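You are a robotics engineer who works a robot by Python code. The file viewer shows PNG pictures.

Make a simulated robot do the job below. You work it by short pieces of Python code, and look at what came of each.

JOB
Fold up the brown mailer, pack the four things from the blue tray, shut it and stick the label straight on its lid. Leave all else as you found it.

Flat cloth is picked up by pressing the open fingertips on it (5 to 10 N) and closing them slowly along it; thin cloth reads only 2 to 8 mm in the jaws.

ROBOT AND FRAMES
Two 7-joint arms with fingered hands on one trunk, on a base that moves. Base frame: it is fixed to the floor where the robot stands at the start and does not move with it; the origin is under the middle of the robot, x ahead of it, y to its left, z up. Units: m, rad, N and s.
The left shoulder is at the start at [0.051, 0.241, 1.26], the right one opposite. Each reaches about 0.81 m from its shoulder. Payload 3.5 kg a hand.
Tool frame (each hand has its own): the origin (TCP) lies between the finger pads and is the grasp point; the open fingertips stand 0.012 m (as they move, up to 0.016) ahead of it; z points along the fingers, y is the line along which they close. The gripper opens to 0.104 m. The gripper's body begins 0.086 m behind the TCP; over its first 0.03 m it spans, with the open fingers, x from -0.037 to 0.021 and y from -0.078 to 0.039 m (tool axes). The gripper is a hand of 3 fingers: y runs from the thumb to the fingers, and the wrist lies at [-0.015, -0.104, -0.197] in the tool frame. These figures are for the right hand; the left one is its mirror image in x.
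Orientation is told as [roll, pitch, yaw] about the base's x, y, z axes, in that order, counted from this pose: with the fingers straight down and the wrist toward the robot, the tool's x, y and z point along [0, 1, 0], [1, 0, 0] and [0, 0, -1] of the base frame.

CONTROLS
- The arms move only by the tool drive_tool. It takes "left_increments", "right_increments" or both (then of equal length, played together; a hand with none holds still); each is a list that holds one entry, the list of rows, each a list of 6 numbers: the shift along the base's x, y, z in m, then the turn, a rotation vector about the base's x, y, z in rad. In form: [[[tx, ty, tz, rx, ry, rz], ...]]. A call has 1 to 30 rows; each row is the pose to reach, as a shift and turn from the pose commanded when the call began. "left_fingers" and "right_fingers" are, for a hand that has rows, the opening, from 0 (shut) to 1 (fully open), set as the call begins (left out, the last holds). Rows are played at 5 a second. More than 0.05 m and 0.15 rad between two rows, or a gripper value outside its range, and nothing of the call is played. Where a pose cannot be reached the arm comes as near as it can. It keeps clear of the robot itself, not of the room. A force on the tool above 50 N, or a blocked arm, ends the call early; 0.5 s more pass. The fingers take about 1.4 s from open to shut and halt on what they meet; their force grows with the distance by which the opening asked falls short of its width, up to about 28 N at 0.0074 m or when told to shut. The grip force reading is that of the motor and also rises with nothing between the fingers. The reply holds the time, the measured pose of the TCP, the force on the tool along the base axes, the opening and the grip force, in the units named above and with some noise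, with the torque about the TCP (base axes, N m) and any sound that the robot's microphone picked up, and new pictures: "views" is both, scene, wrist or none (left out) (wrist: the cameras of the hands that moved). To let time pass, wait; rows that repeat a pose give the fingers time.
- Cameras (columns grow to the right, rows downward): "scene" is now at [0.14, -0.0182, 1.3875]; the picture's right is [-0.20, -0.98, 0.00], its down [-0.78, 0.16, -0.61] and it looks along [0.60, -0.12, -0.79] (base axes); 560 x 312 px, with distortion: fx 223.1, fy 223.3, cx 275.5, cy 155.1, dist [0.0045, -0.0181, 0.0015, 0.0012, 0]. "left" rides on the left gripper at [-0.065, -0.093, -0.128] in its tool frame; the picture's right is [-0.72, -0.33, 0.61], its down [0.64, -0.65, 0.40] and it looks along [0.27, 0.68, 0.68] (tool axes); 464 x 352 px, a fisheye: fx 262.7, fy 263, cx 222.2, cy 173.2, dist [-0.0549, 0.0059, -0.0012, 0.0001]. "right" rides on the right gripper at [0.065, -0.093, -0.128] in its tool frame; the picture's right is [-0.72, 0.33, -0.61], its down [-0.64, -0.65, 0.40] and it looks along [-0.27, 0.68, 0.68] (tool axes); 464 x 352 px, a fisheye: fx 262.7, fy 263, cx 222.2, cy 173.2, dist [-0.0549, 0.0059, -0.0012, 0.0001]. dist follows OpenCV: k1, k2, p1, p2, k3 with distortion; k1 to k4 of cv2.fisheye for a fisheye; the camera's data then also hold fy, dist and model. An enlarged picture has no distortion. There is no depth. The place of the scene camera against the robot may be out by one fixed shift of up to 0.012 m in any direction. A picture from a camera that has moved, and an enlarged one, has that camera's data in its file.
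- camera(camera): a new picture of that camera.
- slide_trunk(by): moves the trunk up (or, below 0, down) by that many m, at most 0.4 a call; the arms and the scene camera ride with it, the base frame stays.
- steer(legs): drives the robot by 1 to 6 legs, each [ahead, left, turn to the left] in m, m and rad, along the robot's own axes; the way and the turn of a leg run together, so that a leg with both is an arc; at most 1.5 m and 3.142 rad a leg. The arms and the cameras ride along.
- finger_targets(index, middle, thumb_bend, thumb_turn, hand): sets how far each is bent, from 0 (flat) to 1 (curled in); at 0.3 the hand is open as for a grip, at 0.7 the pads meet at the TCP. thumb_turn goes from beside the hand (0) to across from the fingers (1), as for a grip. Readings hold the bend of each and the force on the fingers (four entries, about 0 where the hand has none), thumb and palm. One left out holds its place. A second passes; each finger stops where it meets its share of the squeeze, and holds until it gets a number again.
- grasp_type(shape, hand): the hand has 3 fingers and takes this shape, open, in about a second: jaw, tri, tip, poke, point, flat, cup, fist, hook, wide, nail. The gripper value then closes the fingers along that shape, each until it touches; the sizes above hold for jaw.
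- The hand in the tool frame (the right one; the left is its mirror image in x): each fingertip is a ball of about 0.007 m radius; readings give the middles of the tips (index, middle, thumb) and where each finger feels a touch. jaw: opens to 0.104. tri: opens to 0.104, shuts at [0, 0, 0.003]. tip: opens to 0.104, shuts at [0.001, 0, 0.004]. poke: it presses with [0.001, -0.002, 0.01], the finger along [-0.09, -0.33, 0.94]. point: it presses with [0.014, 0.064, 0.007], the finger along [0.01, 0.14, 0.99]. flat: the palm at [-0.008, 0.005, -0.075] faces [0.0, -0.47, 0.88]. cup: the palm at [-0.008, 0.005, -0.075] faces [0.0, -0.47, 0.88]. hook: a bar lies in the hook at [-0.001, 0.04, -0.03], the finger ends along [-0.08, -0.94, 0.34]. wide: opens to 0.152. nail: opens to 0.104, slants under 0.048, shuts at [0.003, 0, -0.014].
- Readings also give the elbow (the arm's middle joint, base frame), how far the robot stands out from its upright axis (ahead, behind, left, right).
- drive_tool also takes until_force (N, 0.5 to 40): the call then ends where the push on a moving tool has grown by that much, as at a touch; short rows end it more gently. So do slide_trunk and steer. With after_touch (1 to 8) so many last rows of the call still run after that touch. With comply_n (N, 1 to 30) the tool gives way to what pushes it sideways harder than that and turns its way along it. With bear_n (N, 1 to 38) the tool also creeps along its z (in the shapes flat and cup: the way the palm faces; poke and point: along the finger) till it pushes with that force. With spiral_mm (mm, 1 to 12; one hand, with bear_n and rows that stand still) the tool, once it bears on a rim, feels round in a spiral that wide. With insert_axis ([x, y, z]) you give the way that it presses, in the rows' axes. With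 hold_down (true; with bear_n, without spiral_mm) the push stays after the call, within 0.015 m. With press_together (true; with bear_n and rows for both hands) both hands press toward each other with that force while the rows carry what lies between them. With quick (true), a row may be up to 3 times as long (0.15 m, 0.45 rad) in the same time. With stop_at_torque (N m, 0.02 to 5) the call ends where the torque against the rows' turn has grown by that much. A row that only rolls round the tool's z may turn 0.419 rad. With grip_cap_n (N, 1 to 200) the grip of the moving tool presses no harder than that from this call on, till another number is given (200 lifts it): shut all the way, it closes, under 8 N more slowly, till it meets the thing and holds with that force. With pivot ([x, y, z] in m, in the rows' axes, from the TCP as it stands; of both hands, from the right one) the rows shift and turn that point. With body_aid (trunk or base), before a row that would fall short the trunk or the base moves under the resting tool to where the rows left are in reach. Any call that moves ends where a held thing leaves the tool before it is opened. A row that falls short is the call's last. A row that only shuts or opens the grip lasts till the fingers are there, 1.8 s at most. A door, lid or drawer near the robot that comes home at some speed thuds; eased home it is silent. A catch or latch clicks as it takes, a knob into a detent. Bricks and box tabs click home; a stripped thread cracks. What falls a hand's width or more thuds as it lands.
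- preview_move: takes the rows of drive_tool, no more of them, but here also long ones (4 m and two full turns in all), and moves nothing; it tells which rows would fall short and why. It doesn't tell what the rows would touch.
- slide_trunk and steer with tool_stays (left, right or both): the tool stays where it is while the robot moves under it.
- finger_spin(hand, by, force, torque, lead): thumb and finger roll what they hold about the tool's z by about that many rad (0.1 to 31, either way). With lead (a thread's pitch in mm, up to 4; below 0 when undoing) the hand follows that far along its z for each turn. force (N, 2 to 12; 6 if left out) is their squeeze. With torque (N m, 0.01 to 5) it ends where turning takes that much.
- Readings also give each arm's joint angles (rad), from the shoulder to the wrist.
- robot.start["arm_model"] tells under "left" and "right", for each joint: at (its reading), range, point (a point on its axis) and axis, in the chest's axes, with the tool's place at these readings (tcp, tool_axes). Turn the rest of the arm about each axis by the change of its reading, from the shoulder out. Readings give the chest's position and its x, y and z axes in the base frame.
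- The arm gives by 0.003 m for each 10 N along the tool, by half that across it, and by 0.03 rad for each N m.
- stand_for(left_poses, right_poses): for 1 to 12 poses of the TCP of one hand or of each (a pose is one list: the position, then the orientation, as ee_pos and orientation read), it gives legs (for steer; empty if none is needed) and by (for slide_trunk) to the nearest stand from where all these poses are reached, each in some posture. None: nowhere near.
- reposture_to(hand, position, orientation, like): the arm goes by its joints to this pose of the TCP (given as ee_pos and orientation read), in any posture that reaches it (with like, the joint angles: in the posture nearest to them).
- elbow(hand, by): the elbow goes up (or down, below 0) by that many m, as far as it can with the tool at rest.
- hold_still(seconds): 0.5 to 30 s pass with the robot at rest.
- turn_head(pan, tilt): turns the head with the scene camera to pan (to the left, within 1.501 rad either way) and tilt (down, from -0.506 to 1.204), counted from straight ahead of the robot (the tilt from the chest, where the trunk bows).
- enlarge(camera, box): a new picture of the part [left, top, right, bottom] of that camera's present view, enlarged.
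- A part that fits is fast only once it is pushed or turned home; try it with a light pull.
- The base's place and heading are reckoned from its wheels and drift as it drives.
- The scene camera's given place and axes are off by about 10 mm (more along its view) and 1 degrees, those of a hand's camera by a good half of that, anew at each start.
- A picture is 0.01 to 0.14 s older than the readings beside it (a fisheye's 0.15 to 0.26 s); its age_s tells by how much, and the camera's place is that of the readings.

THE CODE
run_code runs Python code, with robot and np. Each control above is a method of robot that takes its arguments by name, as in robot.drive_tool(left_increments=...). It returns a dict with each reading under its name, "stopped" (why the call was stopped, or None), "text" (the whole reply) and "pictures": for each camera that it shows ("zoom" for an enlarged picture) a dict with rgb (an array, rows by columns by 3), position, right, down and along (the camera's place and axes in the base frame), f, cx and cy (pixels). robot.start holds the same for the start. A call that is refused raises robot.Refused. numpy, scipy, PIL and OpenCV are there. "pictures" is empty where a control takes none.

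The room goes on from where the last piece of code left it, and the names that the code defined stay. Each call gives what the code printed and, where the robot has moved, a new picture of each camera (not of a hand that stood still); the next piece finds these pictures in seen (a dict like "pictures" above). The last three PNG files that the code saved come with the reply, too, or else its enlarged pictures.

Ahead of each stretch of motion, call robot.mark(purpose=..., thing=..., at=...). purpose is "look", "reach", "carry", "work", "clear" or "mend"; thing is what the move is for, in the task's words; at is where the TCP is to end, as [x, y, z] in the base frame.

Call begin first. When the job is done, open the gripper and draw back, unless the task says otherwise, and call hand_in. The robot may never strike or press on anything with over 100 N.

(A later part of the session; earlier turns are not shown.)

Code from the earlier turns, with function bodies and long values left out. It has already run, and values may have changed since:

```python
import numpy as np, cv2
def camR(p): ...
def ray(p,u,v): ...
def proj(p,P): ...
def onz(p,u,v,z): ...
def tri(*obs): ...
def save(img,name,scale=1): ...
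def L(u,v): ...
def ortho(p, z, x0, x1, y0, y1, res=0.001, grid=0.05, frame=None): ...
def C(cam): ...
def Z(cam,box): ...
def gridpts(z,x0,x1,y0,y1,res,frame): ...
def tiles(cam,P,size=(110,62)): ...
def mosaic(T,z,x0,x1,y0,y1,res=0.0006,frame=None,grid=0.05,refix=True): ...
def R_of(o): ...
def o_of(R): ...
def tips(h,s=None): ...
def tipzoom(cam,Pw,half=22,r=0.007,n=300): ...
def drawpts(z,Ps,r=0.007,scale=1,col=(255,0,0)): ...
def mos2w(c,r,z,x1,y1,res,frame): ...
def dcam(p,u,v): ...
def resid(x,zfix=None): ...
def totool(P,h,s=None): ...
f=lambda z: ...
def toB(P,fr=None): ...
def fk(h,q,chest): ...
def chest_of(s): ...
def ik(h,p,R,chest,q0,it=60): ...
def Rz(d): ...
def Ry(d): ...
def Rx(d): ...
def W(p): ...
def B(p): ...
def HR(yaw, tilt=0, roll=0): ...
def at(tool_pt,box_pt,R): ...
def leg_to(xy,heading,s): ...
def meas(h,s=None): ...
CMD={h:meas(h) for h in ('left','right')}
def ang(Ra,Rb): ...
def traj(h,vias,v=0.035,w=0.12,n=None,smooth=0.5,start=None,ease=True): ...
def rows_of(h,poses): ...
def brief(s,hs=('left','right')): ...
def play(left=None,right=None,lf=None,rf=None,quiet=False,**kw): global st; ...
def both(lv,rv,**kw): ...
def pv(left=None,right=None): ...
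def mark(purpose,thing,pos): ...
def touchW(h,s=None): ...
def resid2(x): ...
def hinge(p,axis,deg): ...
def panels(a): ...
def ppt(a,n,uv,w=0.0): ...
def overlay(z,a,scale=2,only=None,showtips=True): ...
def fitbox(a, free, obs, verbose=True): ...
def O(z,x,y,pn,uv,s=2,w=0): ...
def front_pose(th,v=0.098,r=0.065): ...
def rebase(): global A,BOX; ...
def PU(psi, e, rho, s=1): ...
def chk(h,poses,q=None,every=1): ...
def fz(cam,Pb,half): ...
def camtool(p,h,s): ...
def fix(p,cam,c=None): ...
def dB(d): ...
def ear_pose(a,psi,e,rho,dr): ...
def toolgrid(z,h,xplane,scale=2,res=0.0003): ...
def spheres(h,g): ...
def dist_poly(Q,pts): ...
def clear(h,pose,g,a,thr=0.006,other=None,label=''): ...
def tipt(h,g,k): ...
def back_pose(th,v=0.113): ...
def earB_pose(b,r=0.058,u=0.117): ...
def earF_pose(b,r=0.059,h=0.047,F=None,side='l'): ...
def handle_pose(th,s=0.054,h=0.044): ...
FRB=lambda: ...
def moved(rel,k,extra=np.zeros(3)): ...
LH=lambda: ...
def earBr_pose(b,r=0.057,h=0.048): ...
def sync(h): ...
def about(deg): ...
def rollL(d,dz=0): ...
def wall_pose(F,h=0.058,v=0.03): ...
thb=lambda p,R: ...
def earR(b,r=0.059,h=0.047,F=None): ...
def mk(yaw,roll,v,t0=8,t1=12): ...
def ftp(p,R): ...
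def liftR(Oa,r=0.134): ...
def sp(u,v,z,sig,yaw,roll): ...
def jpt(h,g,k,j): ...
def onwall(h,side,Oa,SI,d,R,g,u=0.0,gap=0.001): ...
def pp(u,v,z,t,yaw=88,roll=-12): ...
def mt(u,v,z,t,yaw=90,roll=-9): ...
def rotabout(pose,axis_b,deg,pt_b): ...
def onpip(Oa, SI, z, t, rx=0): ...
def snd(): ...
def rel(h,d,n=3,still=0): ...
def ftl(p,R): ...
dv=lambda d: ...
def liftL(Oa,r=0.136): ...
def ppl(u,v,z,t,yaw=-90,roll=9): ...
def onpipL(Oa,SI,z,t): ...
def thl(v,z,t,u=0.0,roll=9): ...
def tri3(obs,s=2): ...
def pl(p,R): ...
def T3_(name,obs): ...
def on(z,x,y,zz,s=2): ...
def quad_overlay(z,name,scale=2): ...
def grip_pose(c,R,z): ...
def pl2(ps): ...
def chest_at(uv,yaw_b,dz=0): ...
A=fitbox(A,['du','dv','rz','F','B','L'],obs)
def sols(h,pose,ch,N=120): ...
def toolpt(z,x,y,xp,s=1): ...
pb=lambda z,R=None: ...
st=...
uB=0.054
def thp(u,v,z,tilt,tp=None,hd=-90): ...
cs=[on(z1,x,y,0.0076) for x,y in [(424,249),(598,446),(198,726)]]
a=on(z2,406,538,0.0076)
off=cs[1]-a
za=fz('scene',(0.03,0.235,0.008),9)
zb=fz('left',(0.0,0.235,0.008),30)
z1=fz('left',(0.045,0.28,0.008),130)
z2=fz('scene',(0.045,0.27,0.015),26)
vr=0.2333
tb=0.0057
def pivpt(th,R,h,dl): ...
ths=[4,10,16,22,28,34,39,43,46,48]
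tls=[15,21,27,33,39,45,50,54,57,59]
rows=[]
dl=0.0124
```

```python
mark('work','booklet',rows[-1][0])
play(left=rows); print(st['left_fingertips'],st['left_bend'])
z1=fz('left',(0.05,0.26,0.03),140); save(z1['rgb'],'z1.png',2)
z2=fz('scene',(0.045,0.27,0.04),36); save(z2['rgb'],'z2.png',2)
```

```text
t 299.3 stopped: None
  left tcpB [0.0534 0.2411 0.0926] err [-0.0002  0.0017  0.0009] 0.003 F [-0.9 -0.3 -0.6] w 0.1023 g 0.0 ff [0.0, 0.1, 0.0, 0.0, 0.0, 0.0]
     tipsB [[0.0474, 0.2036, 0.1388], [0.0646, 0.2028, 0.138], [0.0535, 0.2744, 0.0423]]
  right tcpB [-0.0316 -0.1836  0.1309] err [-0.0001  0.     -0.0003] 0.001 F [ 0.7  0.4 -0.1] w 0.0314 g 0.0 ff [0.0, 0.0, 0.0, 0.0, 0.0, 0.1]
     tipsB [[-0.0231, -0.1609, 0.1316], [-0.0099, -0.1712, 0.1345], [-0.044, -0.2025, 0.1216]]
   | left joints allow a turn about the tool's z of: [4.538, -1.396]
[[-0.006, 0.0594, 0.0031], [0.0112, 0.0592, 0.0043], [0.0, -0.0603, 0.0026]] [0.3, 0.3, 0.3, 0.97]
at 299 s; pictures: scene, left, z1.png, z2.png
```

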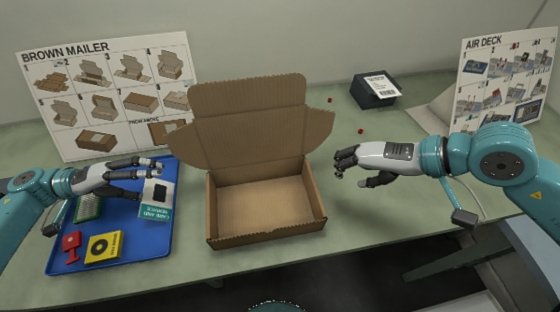

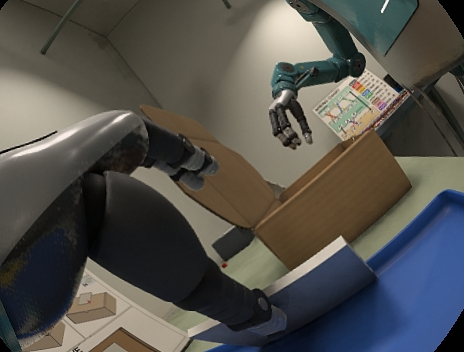

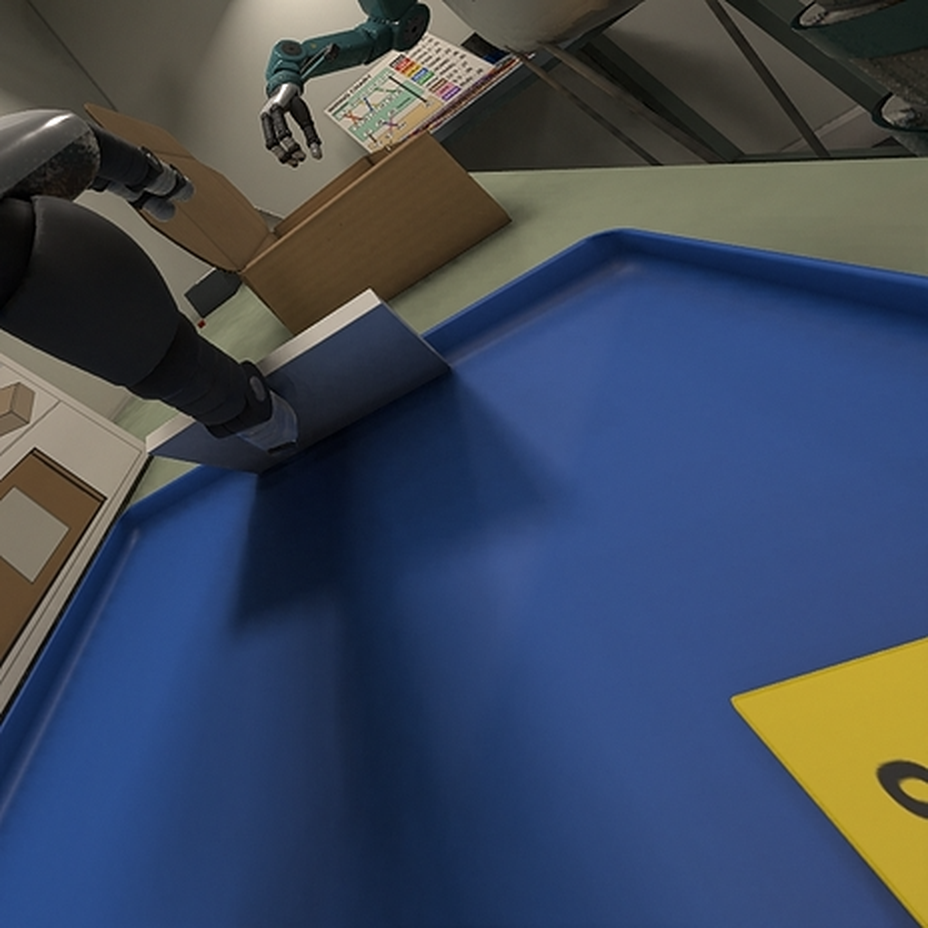

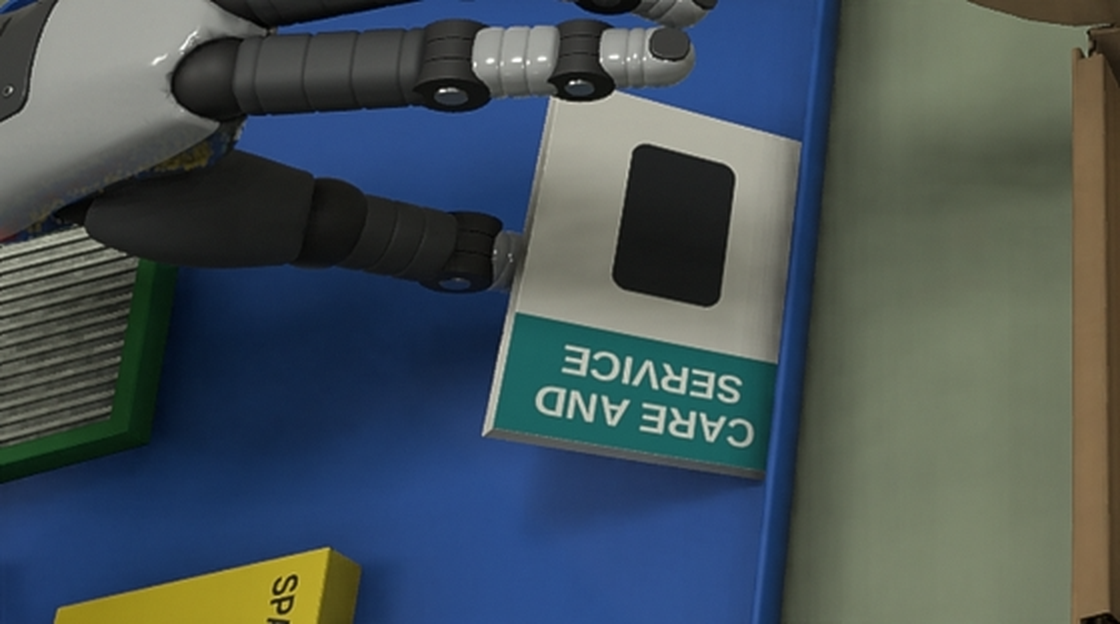

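```python
X,e=tri3([(z1,383,303),(z2,483,436)]); print('upper edge, under side',B(X).round(4),e)
X2,e=tri3([(z1,371,289),(z2,493,428)]); print('upper edge, cover side',B(X2).round(4),e)
ft=on(z1,451,369,0.002); print('foot',ft.round(4), on(z1,259,472,0.002).round(4))
d=B(X)-ft; print(np.linalg.norm(d),np.degrees(np.arctan2(d[2],d[1])))
e_=d/np.linalg.norm(d); T=B(tips('left'))[2]-ft; print('thumb along',T[1]*e_[1]+T[2]*e_[2],'normal',-T[1]*e_[2]+T[2]*e_[1])
```

```text
upper edge, under side [0.001  0.2754 0.057 ] [1.0, 1.0]
upper edge, cover side [0.0011 0.2712 0.0606] [0.9, 0.9]
foot [0.0006 0.2263 0.002 ] [0.105  0.2229 0.002 ]
0.0736762676071181 48.25914279379216
thumb along 0.06211039072200081 normal -0.009073954498553055
at 299 s; pictures: none, as the robot has not moved
```

```python
TH0=np.array([0.0,-0.0595,0.0024]); TH1=np.array([0.0,-0.0105,0.003])
rows=[]
for k in range(1,8):
    s=k/7; sf=min(1,k*0.2/1.32)
    rows.append(thp(uB,0.2735+(0.2662-0.2735)*s,0.0425+(0.0376-0.0425)*s,54+(42-54)*s,tp=TH0+(TH1-TH0)*sf,hd=-90-1.5*s))
rows+= [rows[-1]]*2
r=pv(left=rows); print(B(rows[-1][0]))
if 'every row' in r['text']:
    mark('reach','booklet',rows[-1][0])
    play(left=rows,lf=0.0,grip_cap_n=14); print(st['left_fingertips'],st['left_bend'])
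    z1=fz('left',(0.05,0.255,0.035),140); save(z1['rgb'],'z1.png',2)
    z2=fz('scene',(0.045,0.27,0.04),36); save(z2['rgb'],'z2.png',2)
```

```text
PREVIEW 9 rows: every row is in reach
left fingertips at the last pose, as now bent (base frame): [[0.614, 0.342, 0.886], [0.63, 0.345, 0.885], [0.597, 0.43, 0.807]]
[0.0538 0.2604 0.0469]
t 301.7 stopped: None
  left tcpB [0.053 0.261 0.046] err [-0.0008  0.0006 -0.0009] 0.004 F [ 0.1 -0.5 -1.3] w 0.0364 g 0.0 ff [0.0, 0.0, 0.0, 0.0, 0.1, 0.0]
     tipsB [[0.0468, 0.2435, 0.0566], [0.0637, 0.2399, 0.0597], [0.0533, 0.2799, 0.0259]]
  right tcpB [-0.0317 -0.1837  0.1309] err [-0.0002 -0.     -0.0003] 0.001 F [-0.4  0.1  0.2] w 0.0314 g 0.0 ff [0.1, 0.1, 0.1, 0.0, 0.0, 0.0]
     tipsB [[-0.0232, -0.1609, 0.1316], [-0.01, -0.1712, 0.1345], [-0.0442, -0.2025, 0.1216]]
   | left_mean force: [-0.12, 0.4, 0.1]
   | right_mean force: [0.12, -0.28, 0.25]
   | left joints allow a turn about the tool's z of: [4.712, -1.222]
[[-0.0058, 0.0203, 0.0039], [0.0112, 0.0247, 0.0037], [-0.0003, -0.0275, 0.0024]] [0.6, 0.56, 0.55, 1.0]
at 302 s; pictures: scene, left, z1.png, z2.png
```

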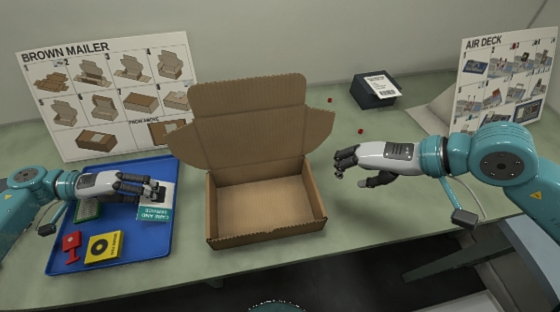

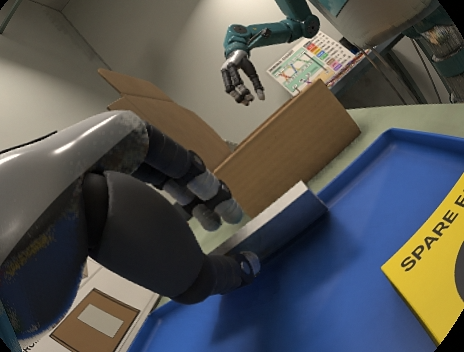

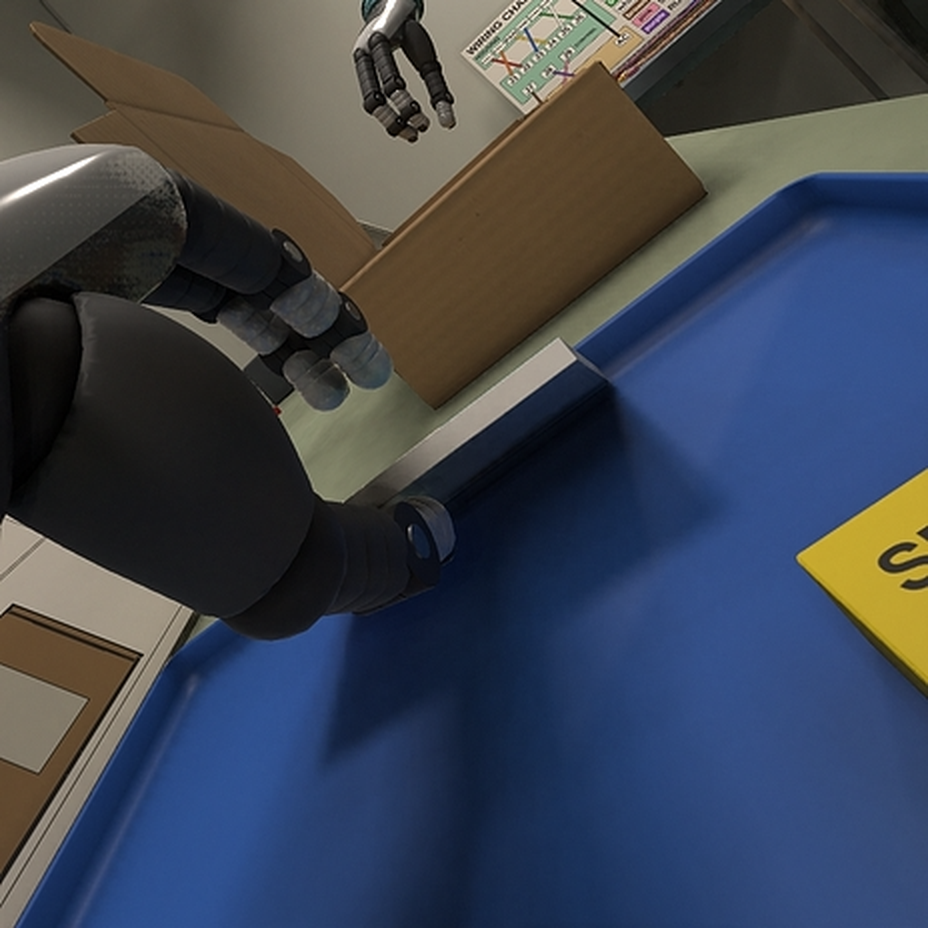

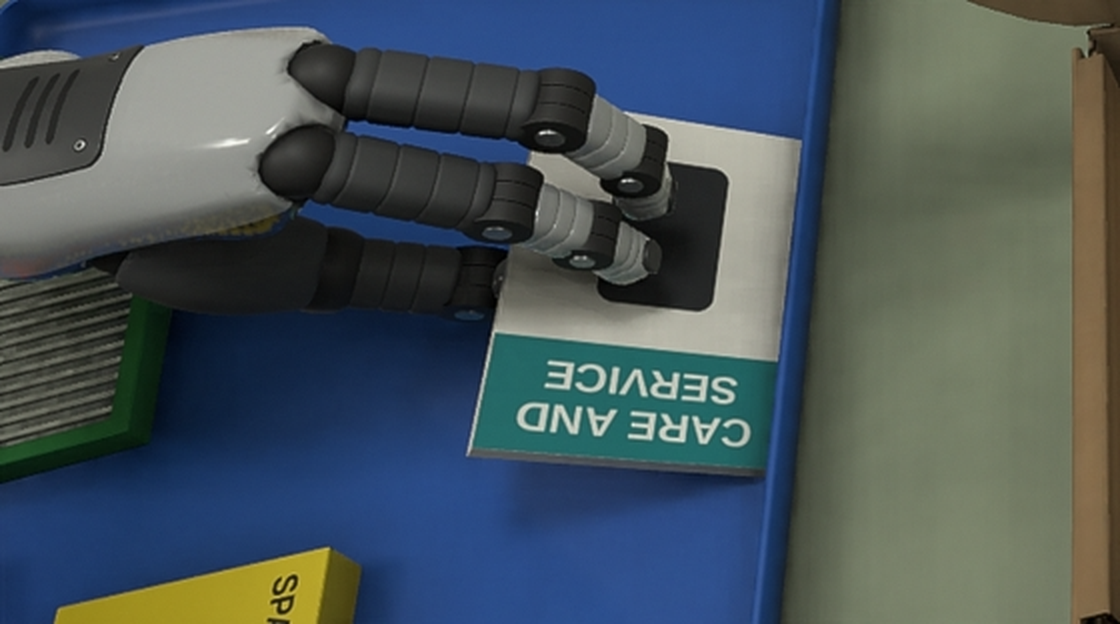

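```python
st=robot.hold_still(seconds=0.8); brief(st,['left']); print(st['left_fingertips'],st['left_bend'])
z1=fz('left',(0.05,0.255,0.035),140); save(z1['rgb'],'z1.png',2)
z2=fz('scene',(0.045,0.27,0.04),36); save(z2['rgb'],'z2.png',2)
```

```text
t 303.5 stopped: None
  left tcpB [0.0531 0.2611 0.0463] err [-0.0005  0.0005 -0.0002] 0.002 F [-0.4  0.2  0. ] w 0.0002 g 14.4 ff [10.1, 1.6, 0.0, 0.1, 11.6, 0.0]
     tipsB [[0.0469, 0.2564, 0.0462], [0.0637, 0.2544, 0.0474], [0.0532, 0.2678, 0.0367]]
   | left_mean force: [0.19, 0.83, 0.58]
   | left_touch: [[-0.0063, -0.0008, 0.0055], [0.0108, -0.0008, 0.0036], [-0.0003, -0.0079, 0.0031]]
   | right_mean force: [0.06, -0.12, -0.25]
[[-0.006, 0.0036, 0.0034], [0.0108, 0.0055, 0.0035], [0.0, -0.0114, 0.0027]] [0.69, 0.71, 0.67, 1.0]
at 304 s; pictures: scene, left, z1.png, z2.png
```

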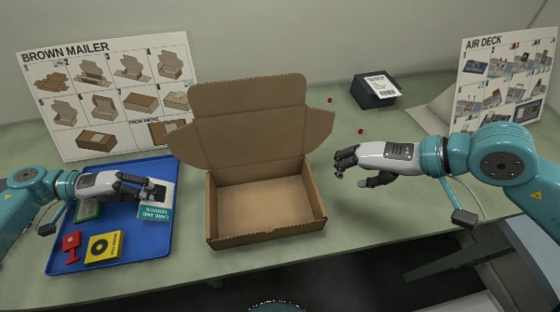

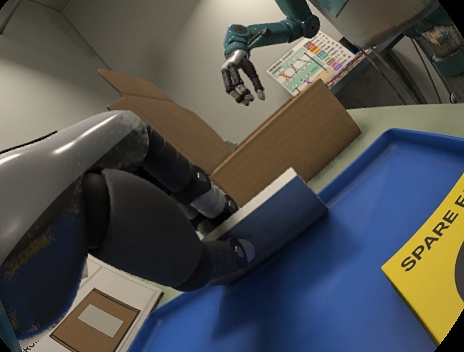

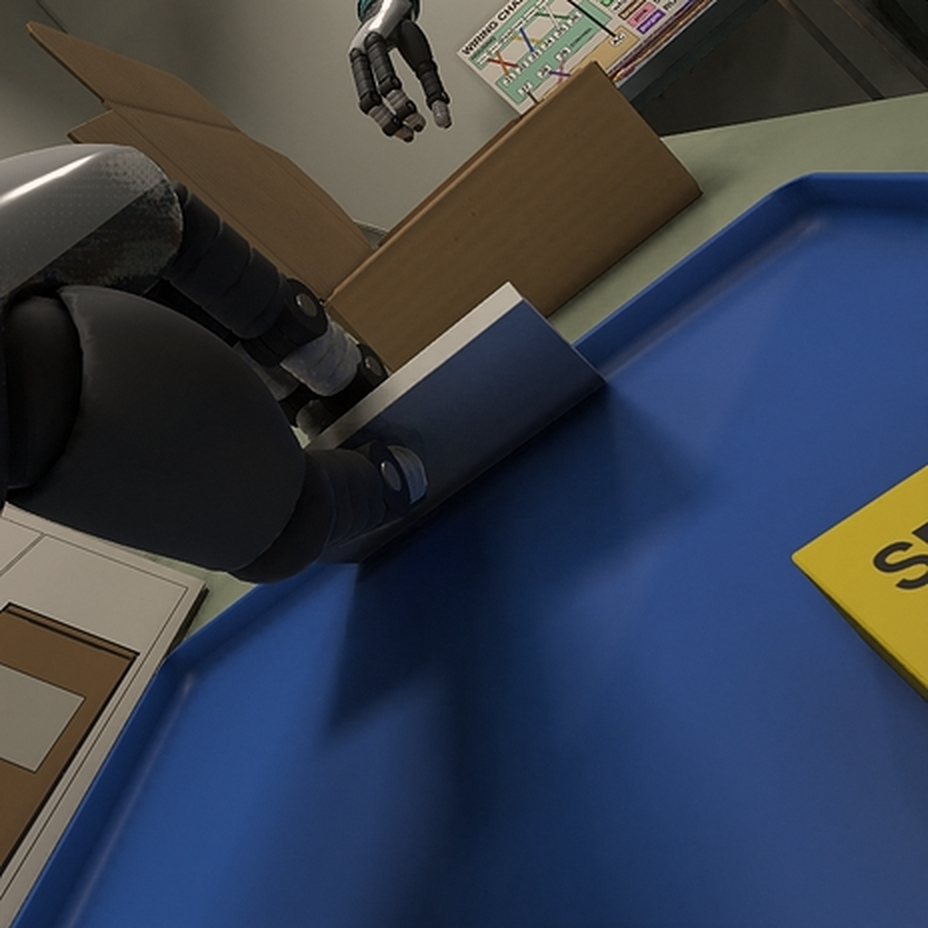

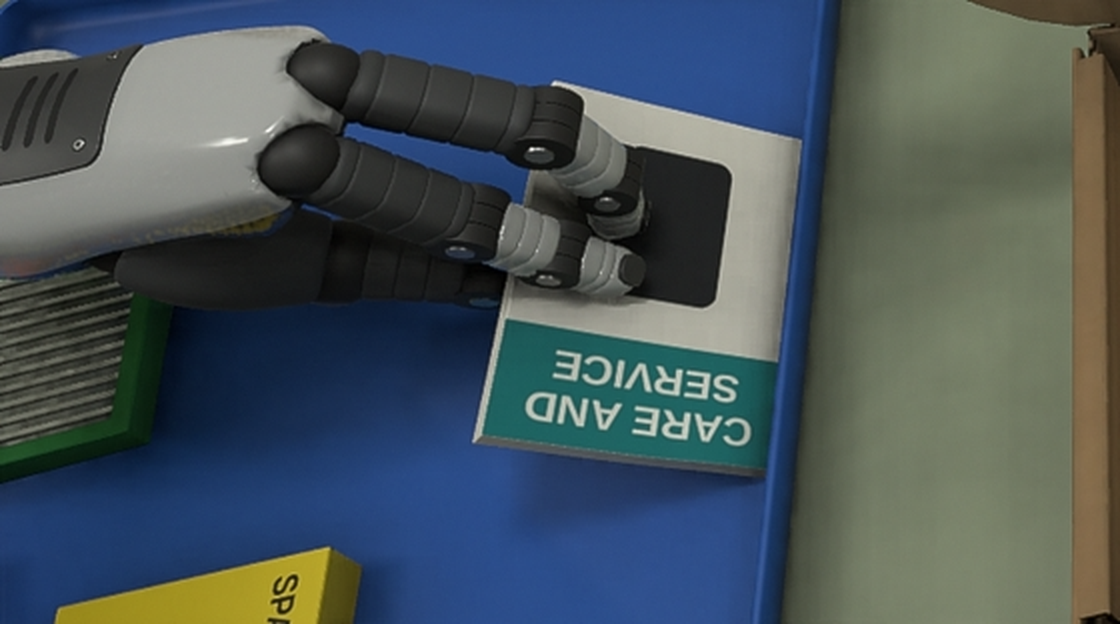

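```python
P=lambda u,v,z,tl=0,hd=-90,rl=0:(W((u,v,z)),HR(hd,tl,rl))
vias=[P(0.051,0.268,0.075,40,-91),P(0.012,0.262,0.150,30),P(0.0,0.19,0.160,26),P(0.0,0.03,0.155,24),P(0.0,-0.034,0.115,25),P(0.0,-0.040,0.062,26)]
rows=traj('left',vias,v=[0.02,0.035,0.04,0.04,0.035,0.025],w=0.12,smooth=0.5)
bk=np.array([[x,-0.004,z] for x in np.linspace(-0.053,0.053,7) for z in (-0.017,0.02,0.058)])
for k in range(0,len(rows),1):
    res=clear('left',rows[k],0.05,A,thr=0.02,other=('right',CMD['right'],0.3),label='%d %s'%(k,B(rows[k][0]).round(3)))
    Qb=B(rows[k][0]+bk@rows[k][1].T); dmin={pn:dist_poly((Qb-T_[:3,3])@T_[:3,:3],pts).min() for pn,(T_,pts) in panels(A).items() if not pn.startswith('slot')}
    kk=min(dmin,key=dmin.get); print('      booklet',kk,round(dmin[kk]*1000))
r=pv(left=rows)
```

```text
0 [0.053 0.263 0.056] {}
      booklet Ol 101
1 [0.049 0.266 0.076] {}
      booklet Ol 106
2 [0.037 0.266 0.102] {}
      booklet Wl 94
3 [0.022 0.263 0.13 ] {}
      booklet Wl 81
4 [0.011 0.247 0.15 ] {}
      booklet Wl 65
5 [0.004 0.213 0.157] {}
      booklet Wl 42
6 [0.    0.176 0.159] {}
      booklet Wl 32
7 [0.    0.139 0.158] {}
      booklet Sl 29
8 [0.    0.102 0.157] {}
      booklet L 33
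9 [-0.     0.064  0.156] {}
      booklet L 32
10 [-0.     0.029  0.151] {}
      booklet L 32
11 [ 0.    -0.     0.136] {}
      booklet L 31
12 [ 0.    -0.025  0.118] {}
      booklet F 29
13 [ 0.    -0.036  0.097] {'wrist|Wl': 16}
      booklet F 28
14 [ 0.    -0.039  0.074] {'wrist|Wl': 13, 'wrist|L': 18}
      booklet base 20
15 [-0.    -0.04   0.062] {'wrist|Wl': 12, 'wrist|L': 17}
      booklet base 8
PREVIEW 16 rows: every row is in reach
left fingertips at the last pose, as now bent (base frame): [[0.635, 0.078, 0.862], [0.652, 0.081, 0.864], [0.637, 0.093, 0.856]]
at 304 s; pictures: scene
```

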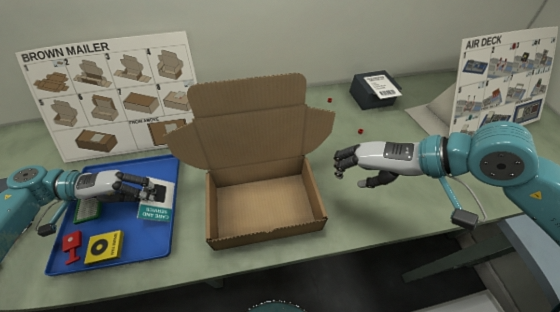

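```python
vias=[P(0.051,0.268,0.075,40,-91),P(0.012,0.262,0.150,30),P(0.0,0.19,0.160,26,-89),P(0.0,0.03,0.155,24,-88),P(0.0,-0.034,0.115,25,-88),P(0.0,-0.040,0.060,26,-88)]
rows=traj('left',vias,v=[0.02,0.035,0.04,0.04,0.035,0.025],w=0.12,smooth=0.5)
mark('carry','booklet',rows[-1][0])
play(left=rows); print(st['left_fingertips'],st['left_bend'])
z1=fz('left',(0.0,-0.04,0.03),150); save(z1['rgb'],'z1.png',2)
z2=fz('scene',(0.0,0.0,0.04),65); save(z2['rgb'],'z2.png',2)
```

```text
t 307.1 stopped: None
  left tcpB [ 0.0005 -0.0404  0.0585] err [ 0.0005 -0.0004 -0.0015] 0.002 F [ 1.1 -0.8 -0.9] w 0.0 g 13.6 ff [12.1, 2.7, 0.1, 0.0, 15.1, 0.1]
     tipsB [[-0.0024, -0.0449, 0.0563], [0.0113, -0.0446, 0.0586], [0.0008, -0.0303, 0.05]]
  right tcpB [-0.0317 -0.1837  0.1309] err [-0.0002 -0.     -0.0003] 0.001 F [-0.1  0.7  0.9] w 0.0314 g 0.0 ff [0.0, 0.0, 0.0, 0.0, 0.0, 0.0]
     tipsB [[-0.0232, -0.1609, 0.1316], [-0.01, -0.1712, 0.1345], [-0.0442, -0.2025, 0.1216]]
   | left_touch: [[-0.0033, -0.0011, 0.0038], [0.0108, -0.0007, 0.0018], [0.0015, -0.007, 0.0036]]
   | left joints allow a turn about the tool's z of: [4.887, -0.698]
[[-0.003, 0.003, 0.0039], [0.0107, 0.0042, 0.0019], [0.0007, -0.0128, 0.0032]] [0.7, 0.71, 0.67, 1.0]
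at 307 s; pictures: scene, left, z1.png, z2.png
```

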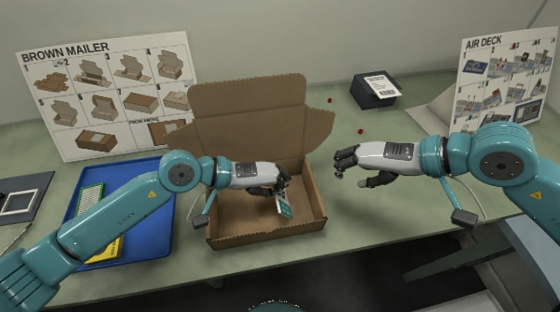

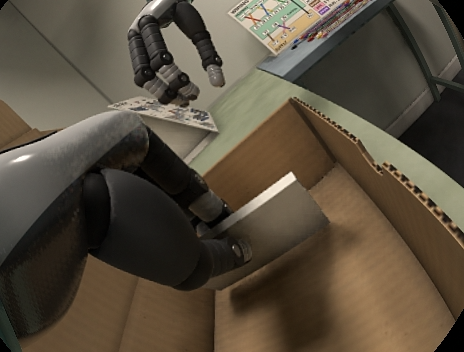

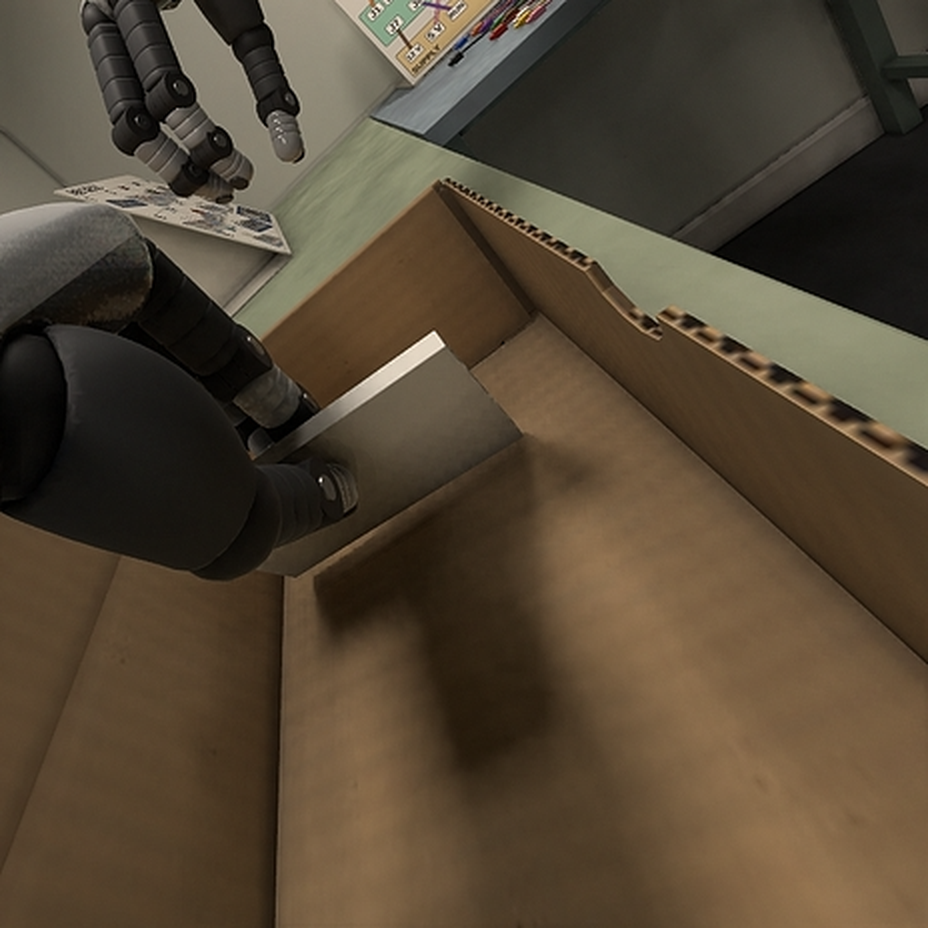

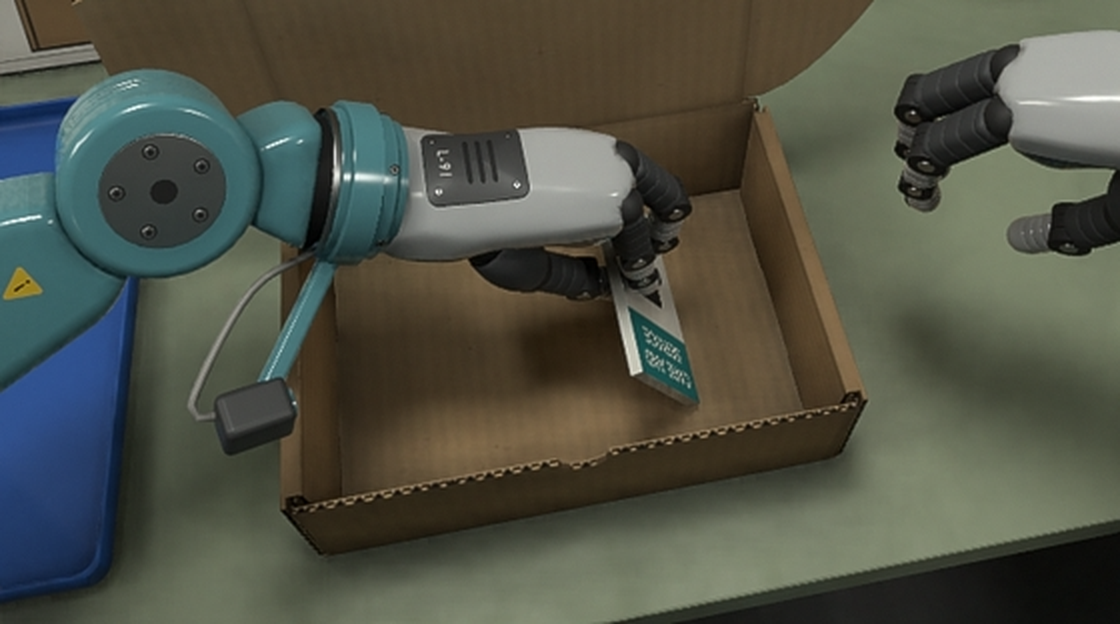

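```python
X,e=tri3([(z1,521,436),(z2,690,407)]); print('foot near',B(X).round(4),e)
X2,e=tri3([(z1,446,346),(z2,631,376)]); print('upper near',B(X2).round(4),e)
# far foot on its ray, 0.105 from the near one
o,d=ray(z1,(297+.5)/2-.5,(577+.5)/2-.5); ts=np.linspace(0.12,0.3,400); Pp=o+ts[:,None]*d; k=np.argmin(abs(np.linalg.norm(Pp-X,axis=1)-0.105)); print('foot far',B(Pp[k]).round(4),ts[k])
for v,z,tl,g in ((-0.040,0.052,26,0.05),(-0.03,0.046,24,0.5),(-0.024,0.040,22,1.0),(-0.018,0.040,20,1.0),(-0.01,0.08,10,0.9)):
    pp=P(0,v,z,tl,-88); clear('left',pp,g,A,thr=0.02,other=('right',CMD['right'],0.3),label=str((v,z,tl,g)))
    print('   thumb',B(pp[0]+pp[1]@jpt('left',g,'t',3)).round(3))
```

```text
foot near [-0.0465 -0.0572  0.0037] [0.2, 0.2]
upper near [-0.0521 -0.0256  0.0687] [0.4, 0.4]
foot far [ 0.0585 -0.0589  0.0062] 0.22691729323308268
(-0.04, 0.052, 26, 0.05) {'wrist|Wl': 18}
   thumb [-0.    -0.032  0.045]
(-0.03, 0.046, 24, 0.5) {'wrist|Wl': 18}
   thumb [-0.001 -0.001  0.03 ]
(-0.024, 0.04, 22, 1.0) {'t_tip|base': 8, 't_tip|table': 11, 't_dist|base': 13, 't_dist|table': 16, 'wrist|Wl': 17}
   thumb [-0.002  0.029  0.016]
(-0.018, 0.04, 20, 1.0) {'t_tip|base': 10, 't_tip|table': 13, 't_dist|base': 15, 'wrist|Wl': 18, 't_dist|table': 18}
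   thumb [-0.002  0.036  0.018]
(-0.01, 0.08, 10, 0.9) {}
   thumb [-0.002  0.042  0.068]
at 307 s; pictures: none, as the robot has not moved
```

```python
play(left=[P(0,-0.043,0.057,26,-88),P(0,-0.046,0.055,26,-88)],quiet=True); brief(st,['left'])
mark('clear','booklet',W((0,0.0,0.125)))
rows=[P(0,v,z,tl,-88) for v,z,tl in ((-0.045,0.054,26),(-0.042,0.051,25.5),(-0.039,0.048,25),(-0.036,0.045,24),(-0.033,0.042,23),(-0.030,0.040,22),(-0.027,0.038,21),(-0.023,0.038,20),(-0.018,0.045,18))]
rows+=traj('left',[P(0,-0.012,0.085,10,-88),P(0,0.0,0.125,4,-88)],v=0.03,w=0.12,start=rows[-1])
play(left=rows,lf=1.0,grip_cap_n=200); print(snd())
z2=fz('scene',(0.0,0.0,0.02),65); save(z2['rgb'],'z2.png',2)
z3=fz('scene',(0.04,0.41,0.01),50); save(z3['rgb'],'z3.png',2)
```

```text
t 307.8 stopped: None
  left tcpB [ 0.0007 -0.0466  0.0554] err [ 0.0004 -0.0004  0.0002] 0.001 F [-0.3 -0.   1.3] w 0.0 g 14.2 ff [12.7, 2.2, 0.0, 0.1, 14.8, 0.1]
     tipsB [[-0.0022, -0.0511, 0.0532], [0.0123, -0.0517, 0.055], [0.001, -0.0365, 0.0469]]
   | left_touch: [[-0.0033, -0.0016, 0.0037], [0.012, -0.0017, 0.0036], [0.0003, -0.0073, 0.0033]]
   | left joints allow a turn about the tool's z of: [4.887, -0.698]
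t 310.8 stopped: None
  left tcpB [-0.0006 -0.0018  0.1256] err [-0.0006 -0.0018  0.0006] 0.004 F [ 0.3  0.6 -0.5] w 0.0974 g 0.1 ff [0.0, 0.0, 0.0, 0.0, 0.1, 0.0]
     tipsB [[-0.0045, -0.0562, 0.1255], [0.0127, -0.0606, 0.125], [-0.0039, 0.0575, 0.1212]]
  right tcpB [-0.0317 -0.1837  0.1309] err [-0.0002 -0.     -0.0003] 0.001 F [-0.1 -0.2 -0.6] w 0.0314 g 0.1 ff [0.1, 0.0, 0.0, 0.0, 0.1, 0.0]
     tipsB [[-0.0232, -0.1609, 0.1316], [-0.01, -0.1712, 0.1345], [-0.0442, -0.2025, 0.1216]]
   | left joints allow a turn about the tool's z of: [6.283, -0.524]
SOUND: []
None
at 311 s; pictures: scene, left, z2.png, z3.png
```

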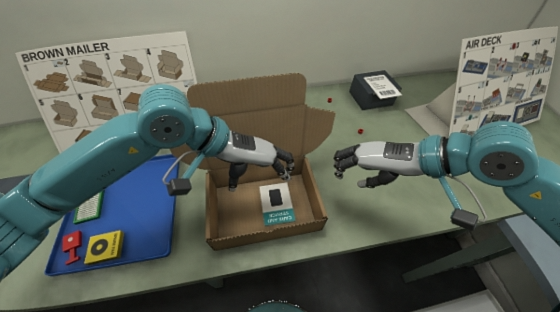

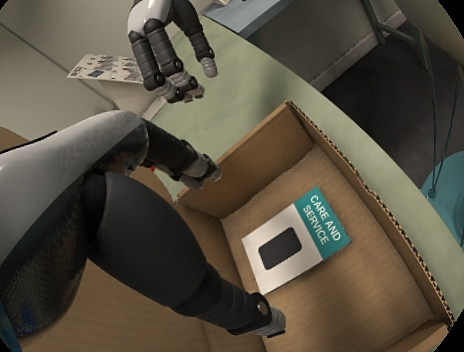

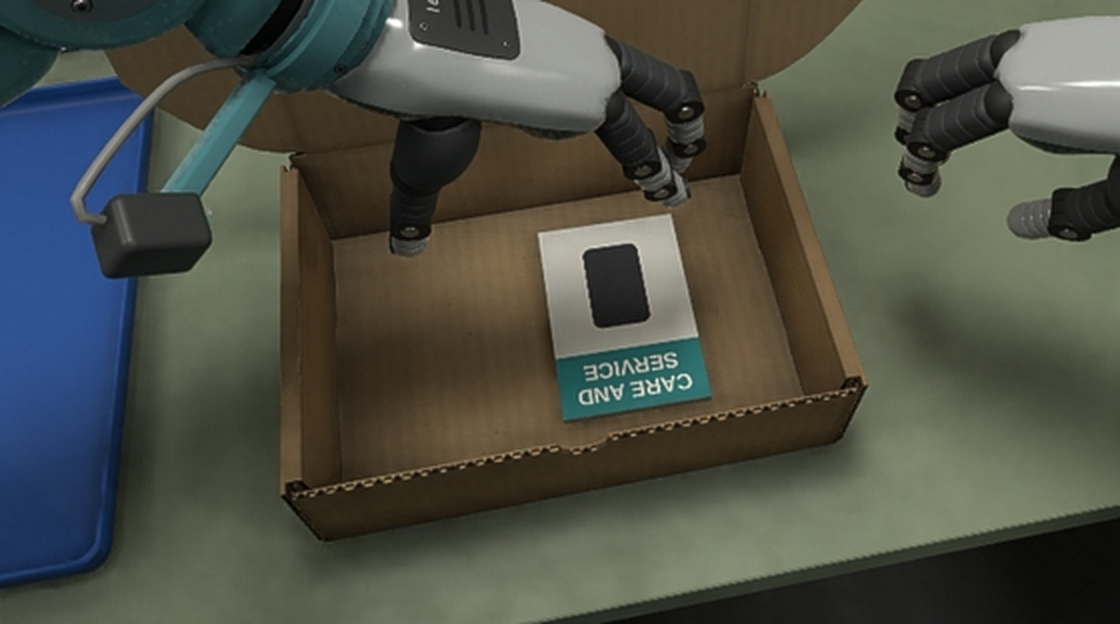

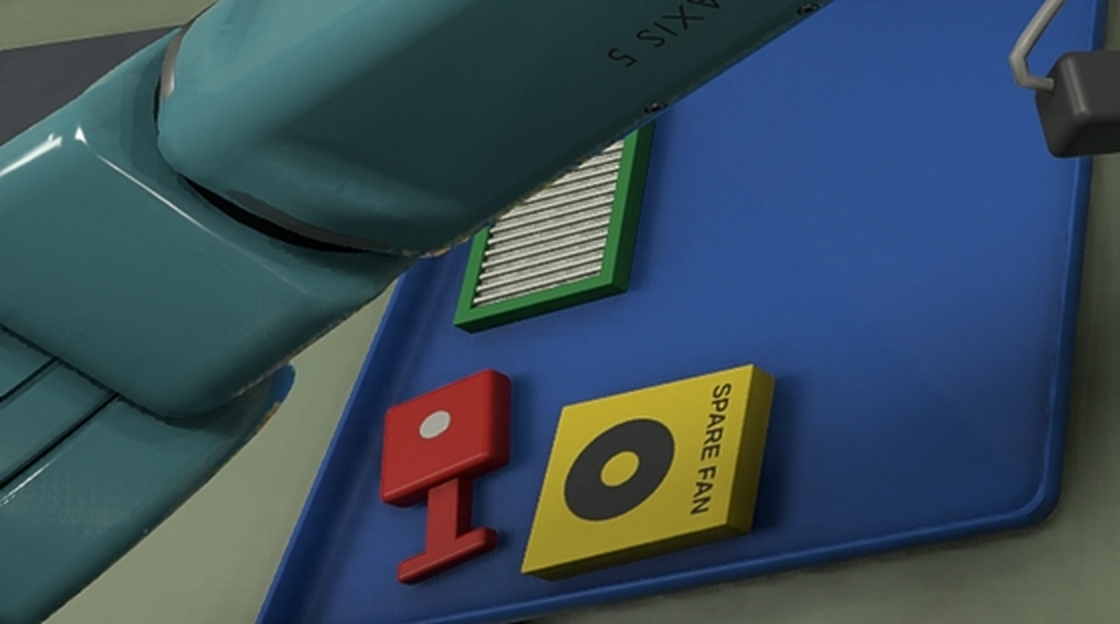

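```python
za=fz('scene',(0.045,0.43,0.008),12); save(za['rgb'],'za.png',2)
zb=fz('scene',(-0.02,0.41,0.008),24); save(zb['rgb'],'zb.png',2)
def height(z,t,b,z0=0.002):
    Pb=on(z,*b,z0); hs=np.linspace(0.003,0.03,271); e=[np.linalg.norm(on(z,*t,h)[:2]-Pb[:2]) for h in hs]
    print(Pb.round(4),'top z %.4f'%hs[np.argmin(e)],'%.4f'%min(e))
height(z3,(614,277),(627,289)); height(z3,(455,322),(468,332)); height(z3,(752,364),(773,378)); height(z3,(727,524),(750,532)); height(z3,(523,570),(549,579))
```

```text
[0.0474 0.3982 0.002 ] top z 0.0117 0.0012
[0.0406 0.455  0.002 ] top z 0.0102 0.0011
[-0.0015  0.3328  0.002 ] top z 0.0170 0.0004
[-0.0585  0.329   0.002 ] top z 0.0158 0.0004
[-0.0613  0.3955  0.002 ] top z 0.0155 0.0003
at 314 s; pictures: za.png, zb.png
```

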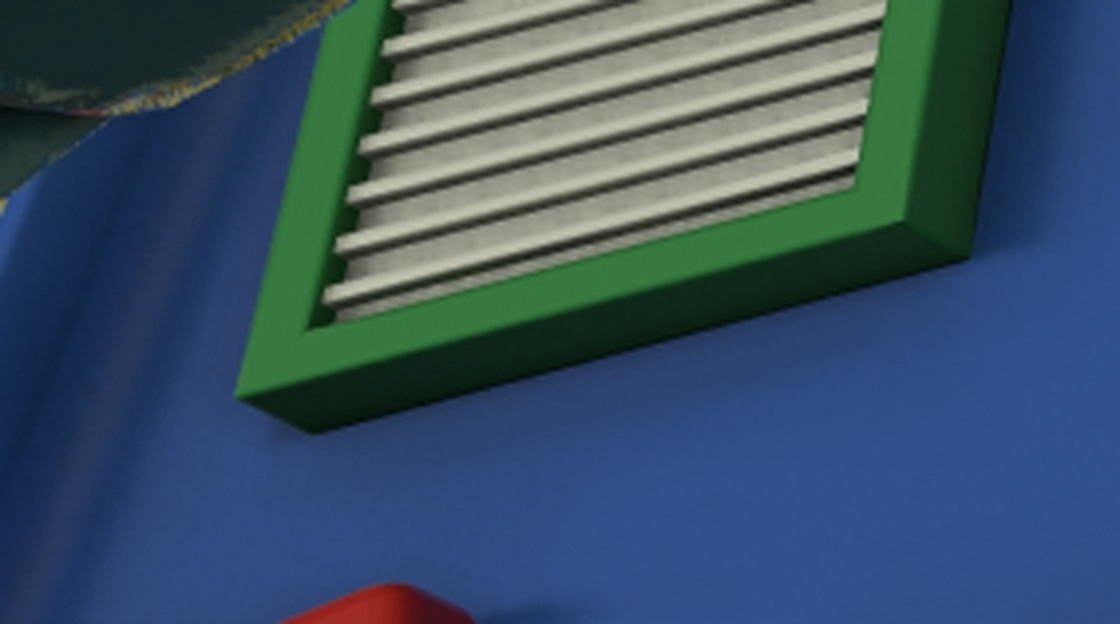

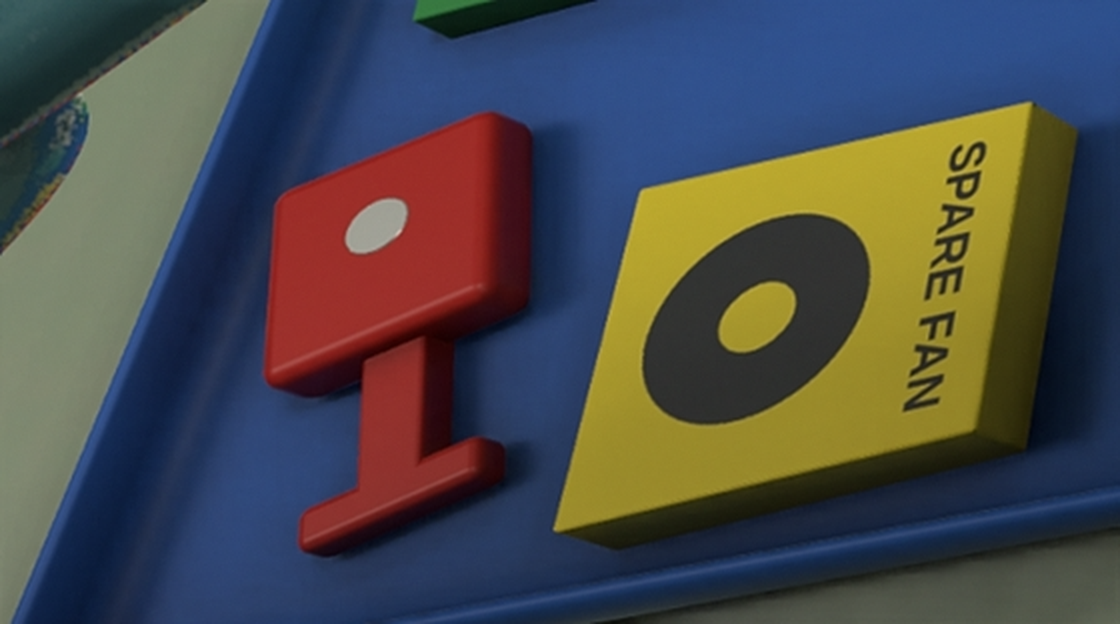

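```python
height(za,(903,222),(971,258)); height(za,(235,397),(312,435)); height(zb,(1031,102),(1078,128)); height(zb,(975,431),(1026,448)); height(zb,(553,529),(617,549)); height(zb,(497,111),(536,130))
off=np.array([-0.0024,-0.0006,0])
print('filter',[(on(za,*p,0.0122)+off).round(4) for p in ((903,222),(235,397),(941,0))])
print('fan',[(on(zb,*p,0.017)+off).round(4) for p in ((1031,102),(975,431),(553,529),(642,189))])
print('float',[(on(zb,*p,0.014)+off).round(4) for p in ((497,111),(484,288),(262,383),(276,195),(376,225))])
print('rim',[(on(zb,*p,0.016)+off).round(4) for p in ((270,0),(15,620))])
zl=C('left'); save(zl['rgb'],'l.png',2)
```

```text
[0.046  0.3975 0.002 ] top z 0.0116 0.0003
[0.0395 0.4534 0.002 ] top z 0.0118 0.0000
[-0.0014  0.332   0.002 ] top z 0.0173 0.0003
[-0.0586  0.329   0.002 ] top z 0.0167 0.0006
[-0.0623  0.3943  0.002 ] top z 0.0178 0.0001
[0.0177 0.4317 0.002 ] top z 0.0124 0.0001
filter [array([0.043 , 0.3967, 0.0122]), array([0.0369, 0.4524, 0.0122]), array([0.0661, 0.3994, 0.0122])]
fan [array([-0.0039,  0.3317,  0.017 ]), array([-0.0616,  0.3285,  0.017 ]), array([-0.0644,  0.3943,  0.017 ]), array([-0.0071,  0.3969,  0.017 ])]
float [array([0.0146, 0.4297, 0.014 ]), array([-0.0189,  0.4214,  0.014 ]), array([-0.0287,  0.4538,  0.014 ]), array([0.0058, 0.4638, 0.014 ]), array([-0.0034,  0.4441,  0.014 ])]
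rim [array([0.0442, 0.4771, 0.016 ]), array([-0.0619,  0.4778,  0.016 ])]
at 316 s; pictures: l.png
```

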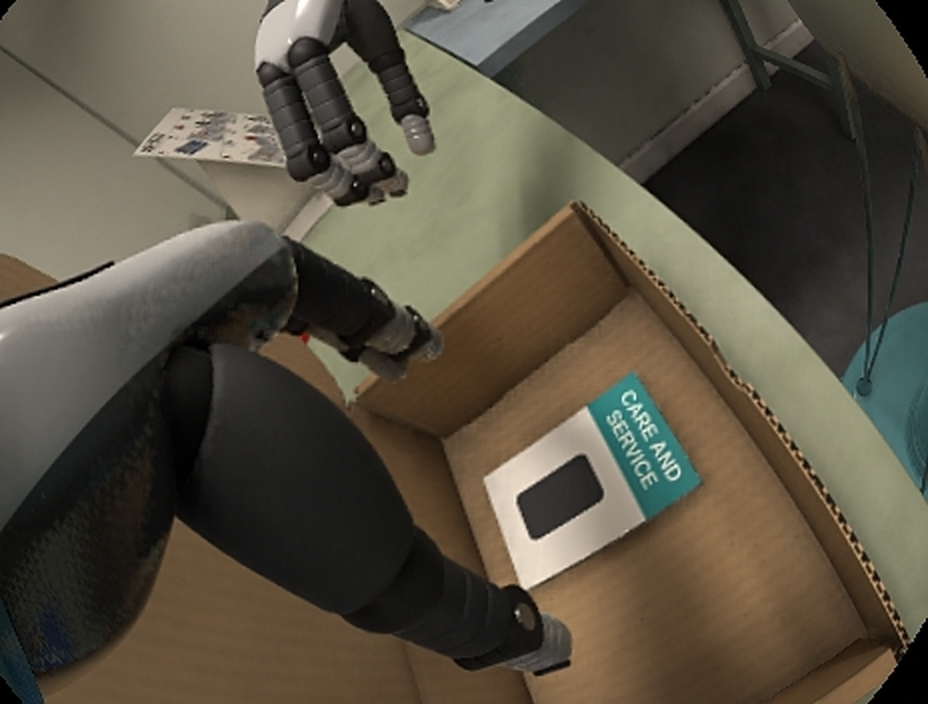

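```python
hF=-83.6; TH=np.array([0.0003,-0.0533,0.0027])
def thq(u,v,z,tilt=3,hd=None,rl=3,tp=None): R=HR(hF if hd is None else hd,tilt,rl); return (at(TH if tp is None else tp,(u,v,z),R),R)
pre=thq(0.074,0.464,0.036)
rows=traj('left',[P(-0.004,0.20,0.125,4,-88),P(0.02,0.32,0.105,3,-86),(pre[0]+[0,0,0.02],pre[1]),pre],v=[0.045,0.045,0.04,0.025],w=0.12)
for k in range(0,len(rows),2): clear('left',rows[k],0.9,A,thr=0.015,label=str(k))
r=pv(left=rows+[thq(0.074,0.464,0.007)])
if 'every row' in r['text']:
    mark('reach','filter',thq(0.074,0.464,0.0085)[0])
    play(left=rows,lf=0.88); print(st['left_fingertips'],st['left_bend'])
    z1=fz('left',(0.07,0.44,0.01),130); save(z1['rgb'],'z1.png',2)
    z2=fz('scene',(0.07,0.44,0.015),26); save(z2['rgb'],'z2.png',2)
```

```text
0 {}
2 {}
4 {}
6 {}
8 {}
10 {}
PREVIEW 13 rows: every row is in reach
left fingertips at the last pose, as now bent (base frame): [[0.607, 0.487, 0.813], [0.624, 0.49, 0.814], [0.569, 0.596, 0.81]]
t 320.6 stopped: None
  left tcpB [0.0806 0.4122 0.0409] err [ 0.0012  0.001  -0.0006] 0.006 F [0.  0.4 0.9] w 0.0939 g 0.1 ff [0.1, 0.0, 0.0, 0.0, 0.1, 0.0]
     tipsB [[0.0802, 0.3585, 0.0395], [0.0972, 0.36, 0.0403], [0.075, 0.4654, 0.0348]]
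  right tcpB [-0.0317 -0.1837  0.131 ] err [-0.0002 -0.     -0.0002] 0.000 F [-0.2 -0.  -1. ] w 0.0314 g 0.1 ff [0.0, 0.1, 0.0, 0.0, 0.1, 0.1]
     tipsB [[-0.0232, -0.1609, 0.1317], [-0.01, -0.1712, 0.1346], [-0.0442, -0.2025, 0.1217]]
   | left joints allow a turn about the tool's z of: [5.061, -0.873]
[[-0.0062, 0.0532, 0.004], [0.0109, 0.0535, 0.004], [-0.0002, -0.0537, 0.0032]] [0.35, 0.35, 0.33, 0.98]
at 321 s; pictures: scene, left, z1.png, z2.png
```

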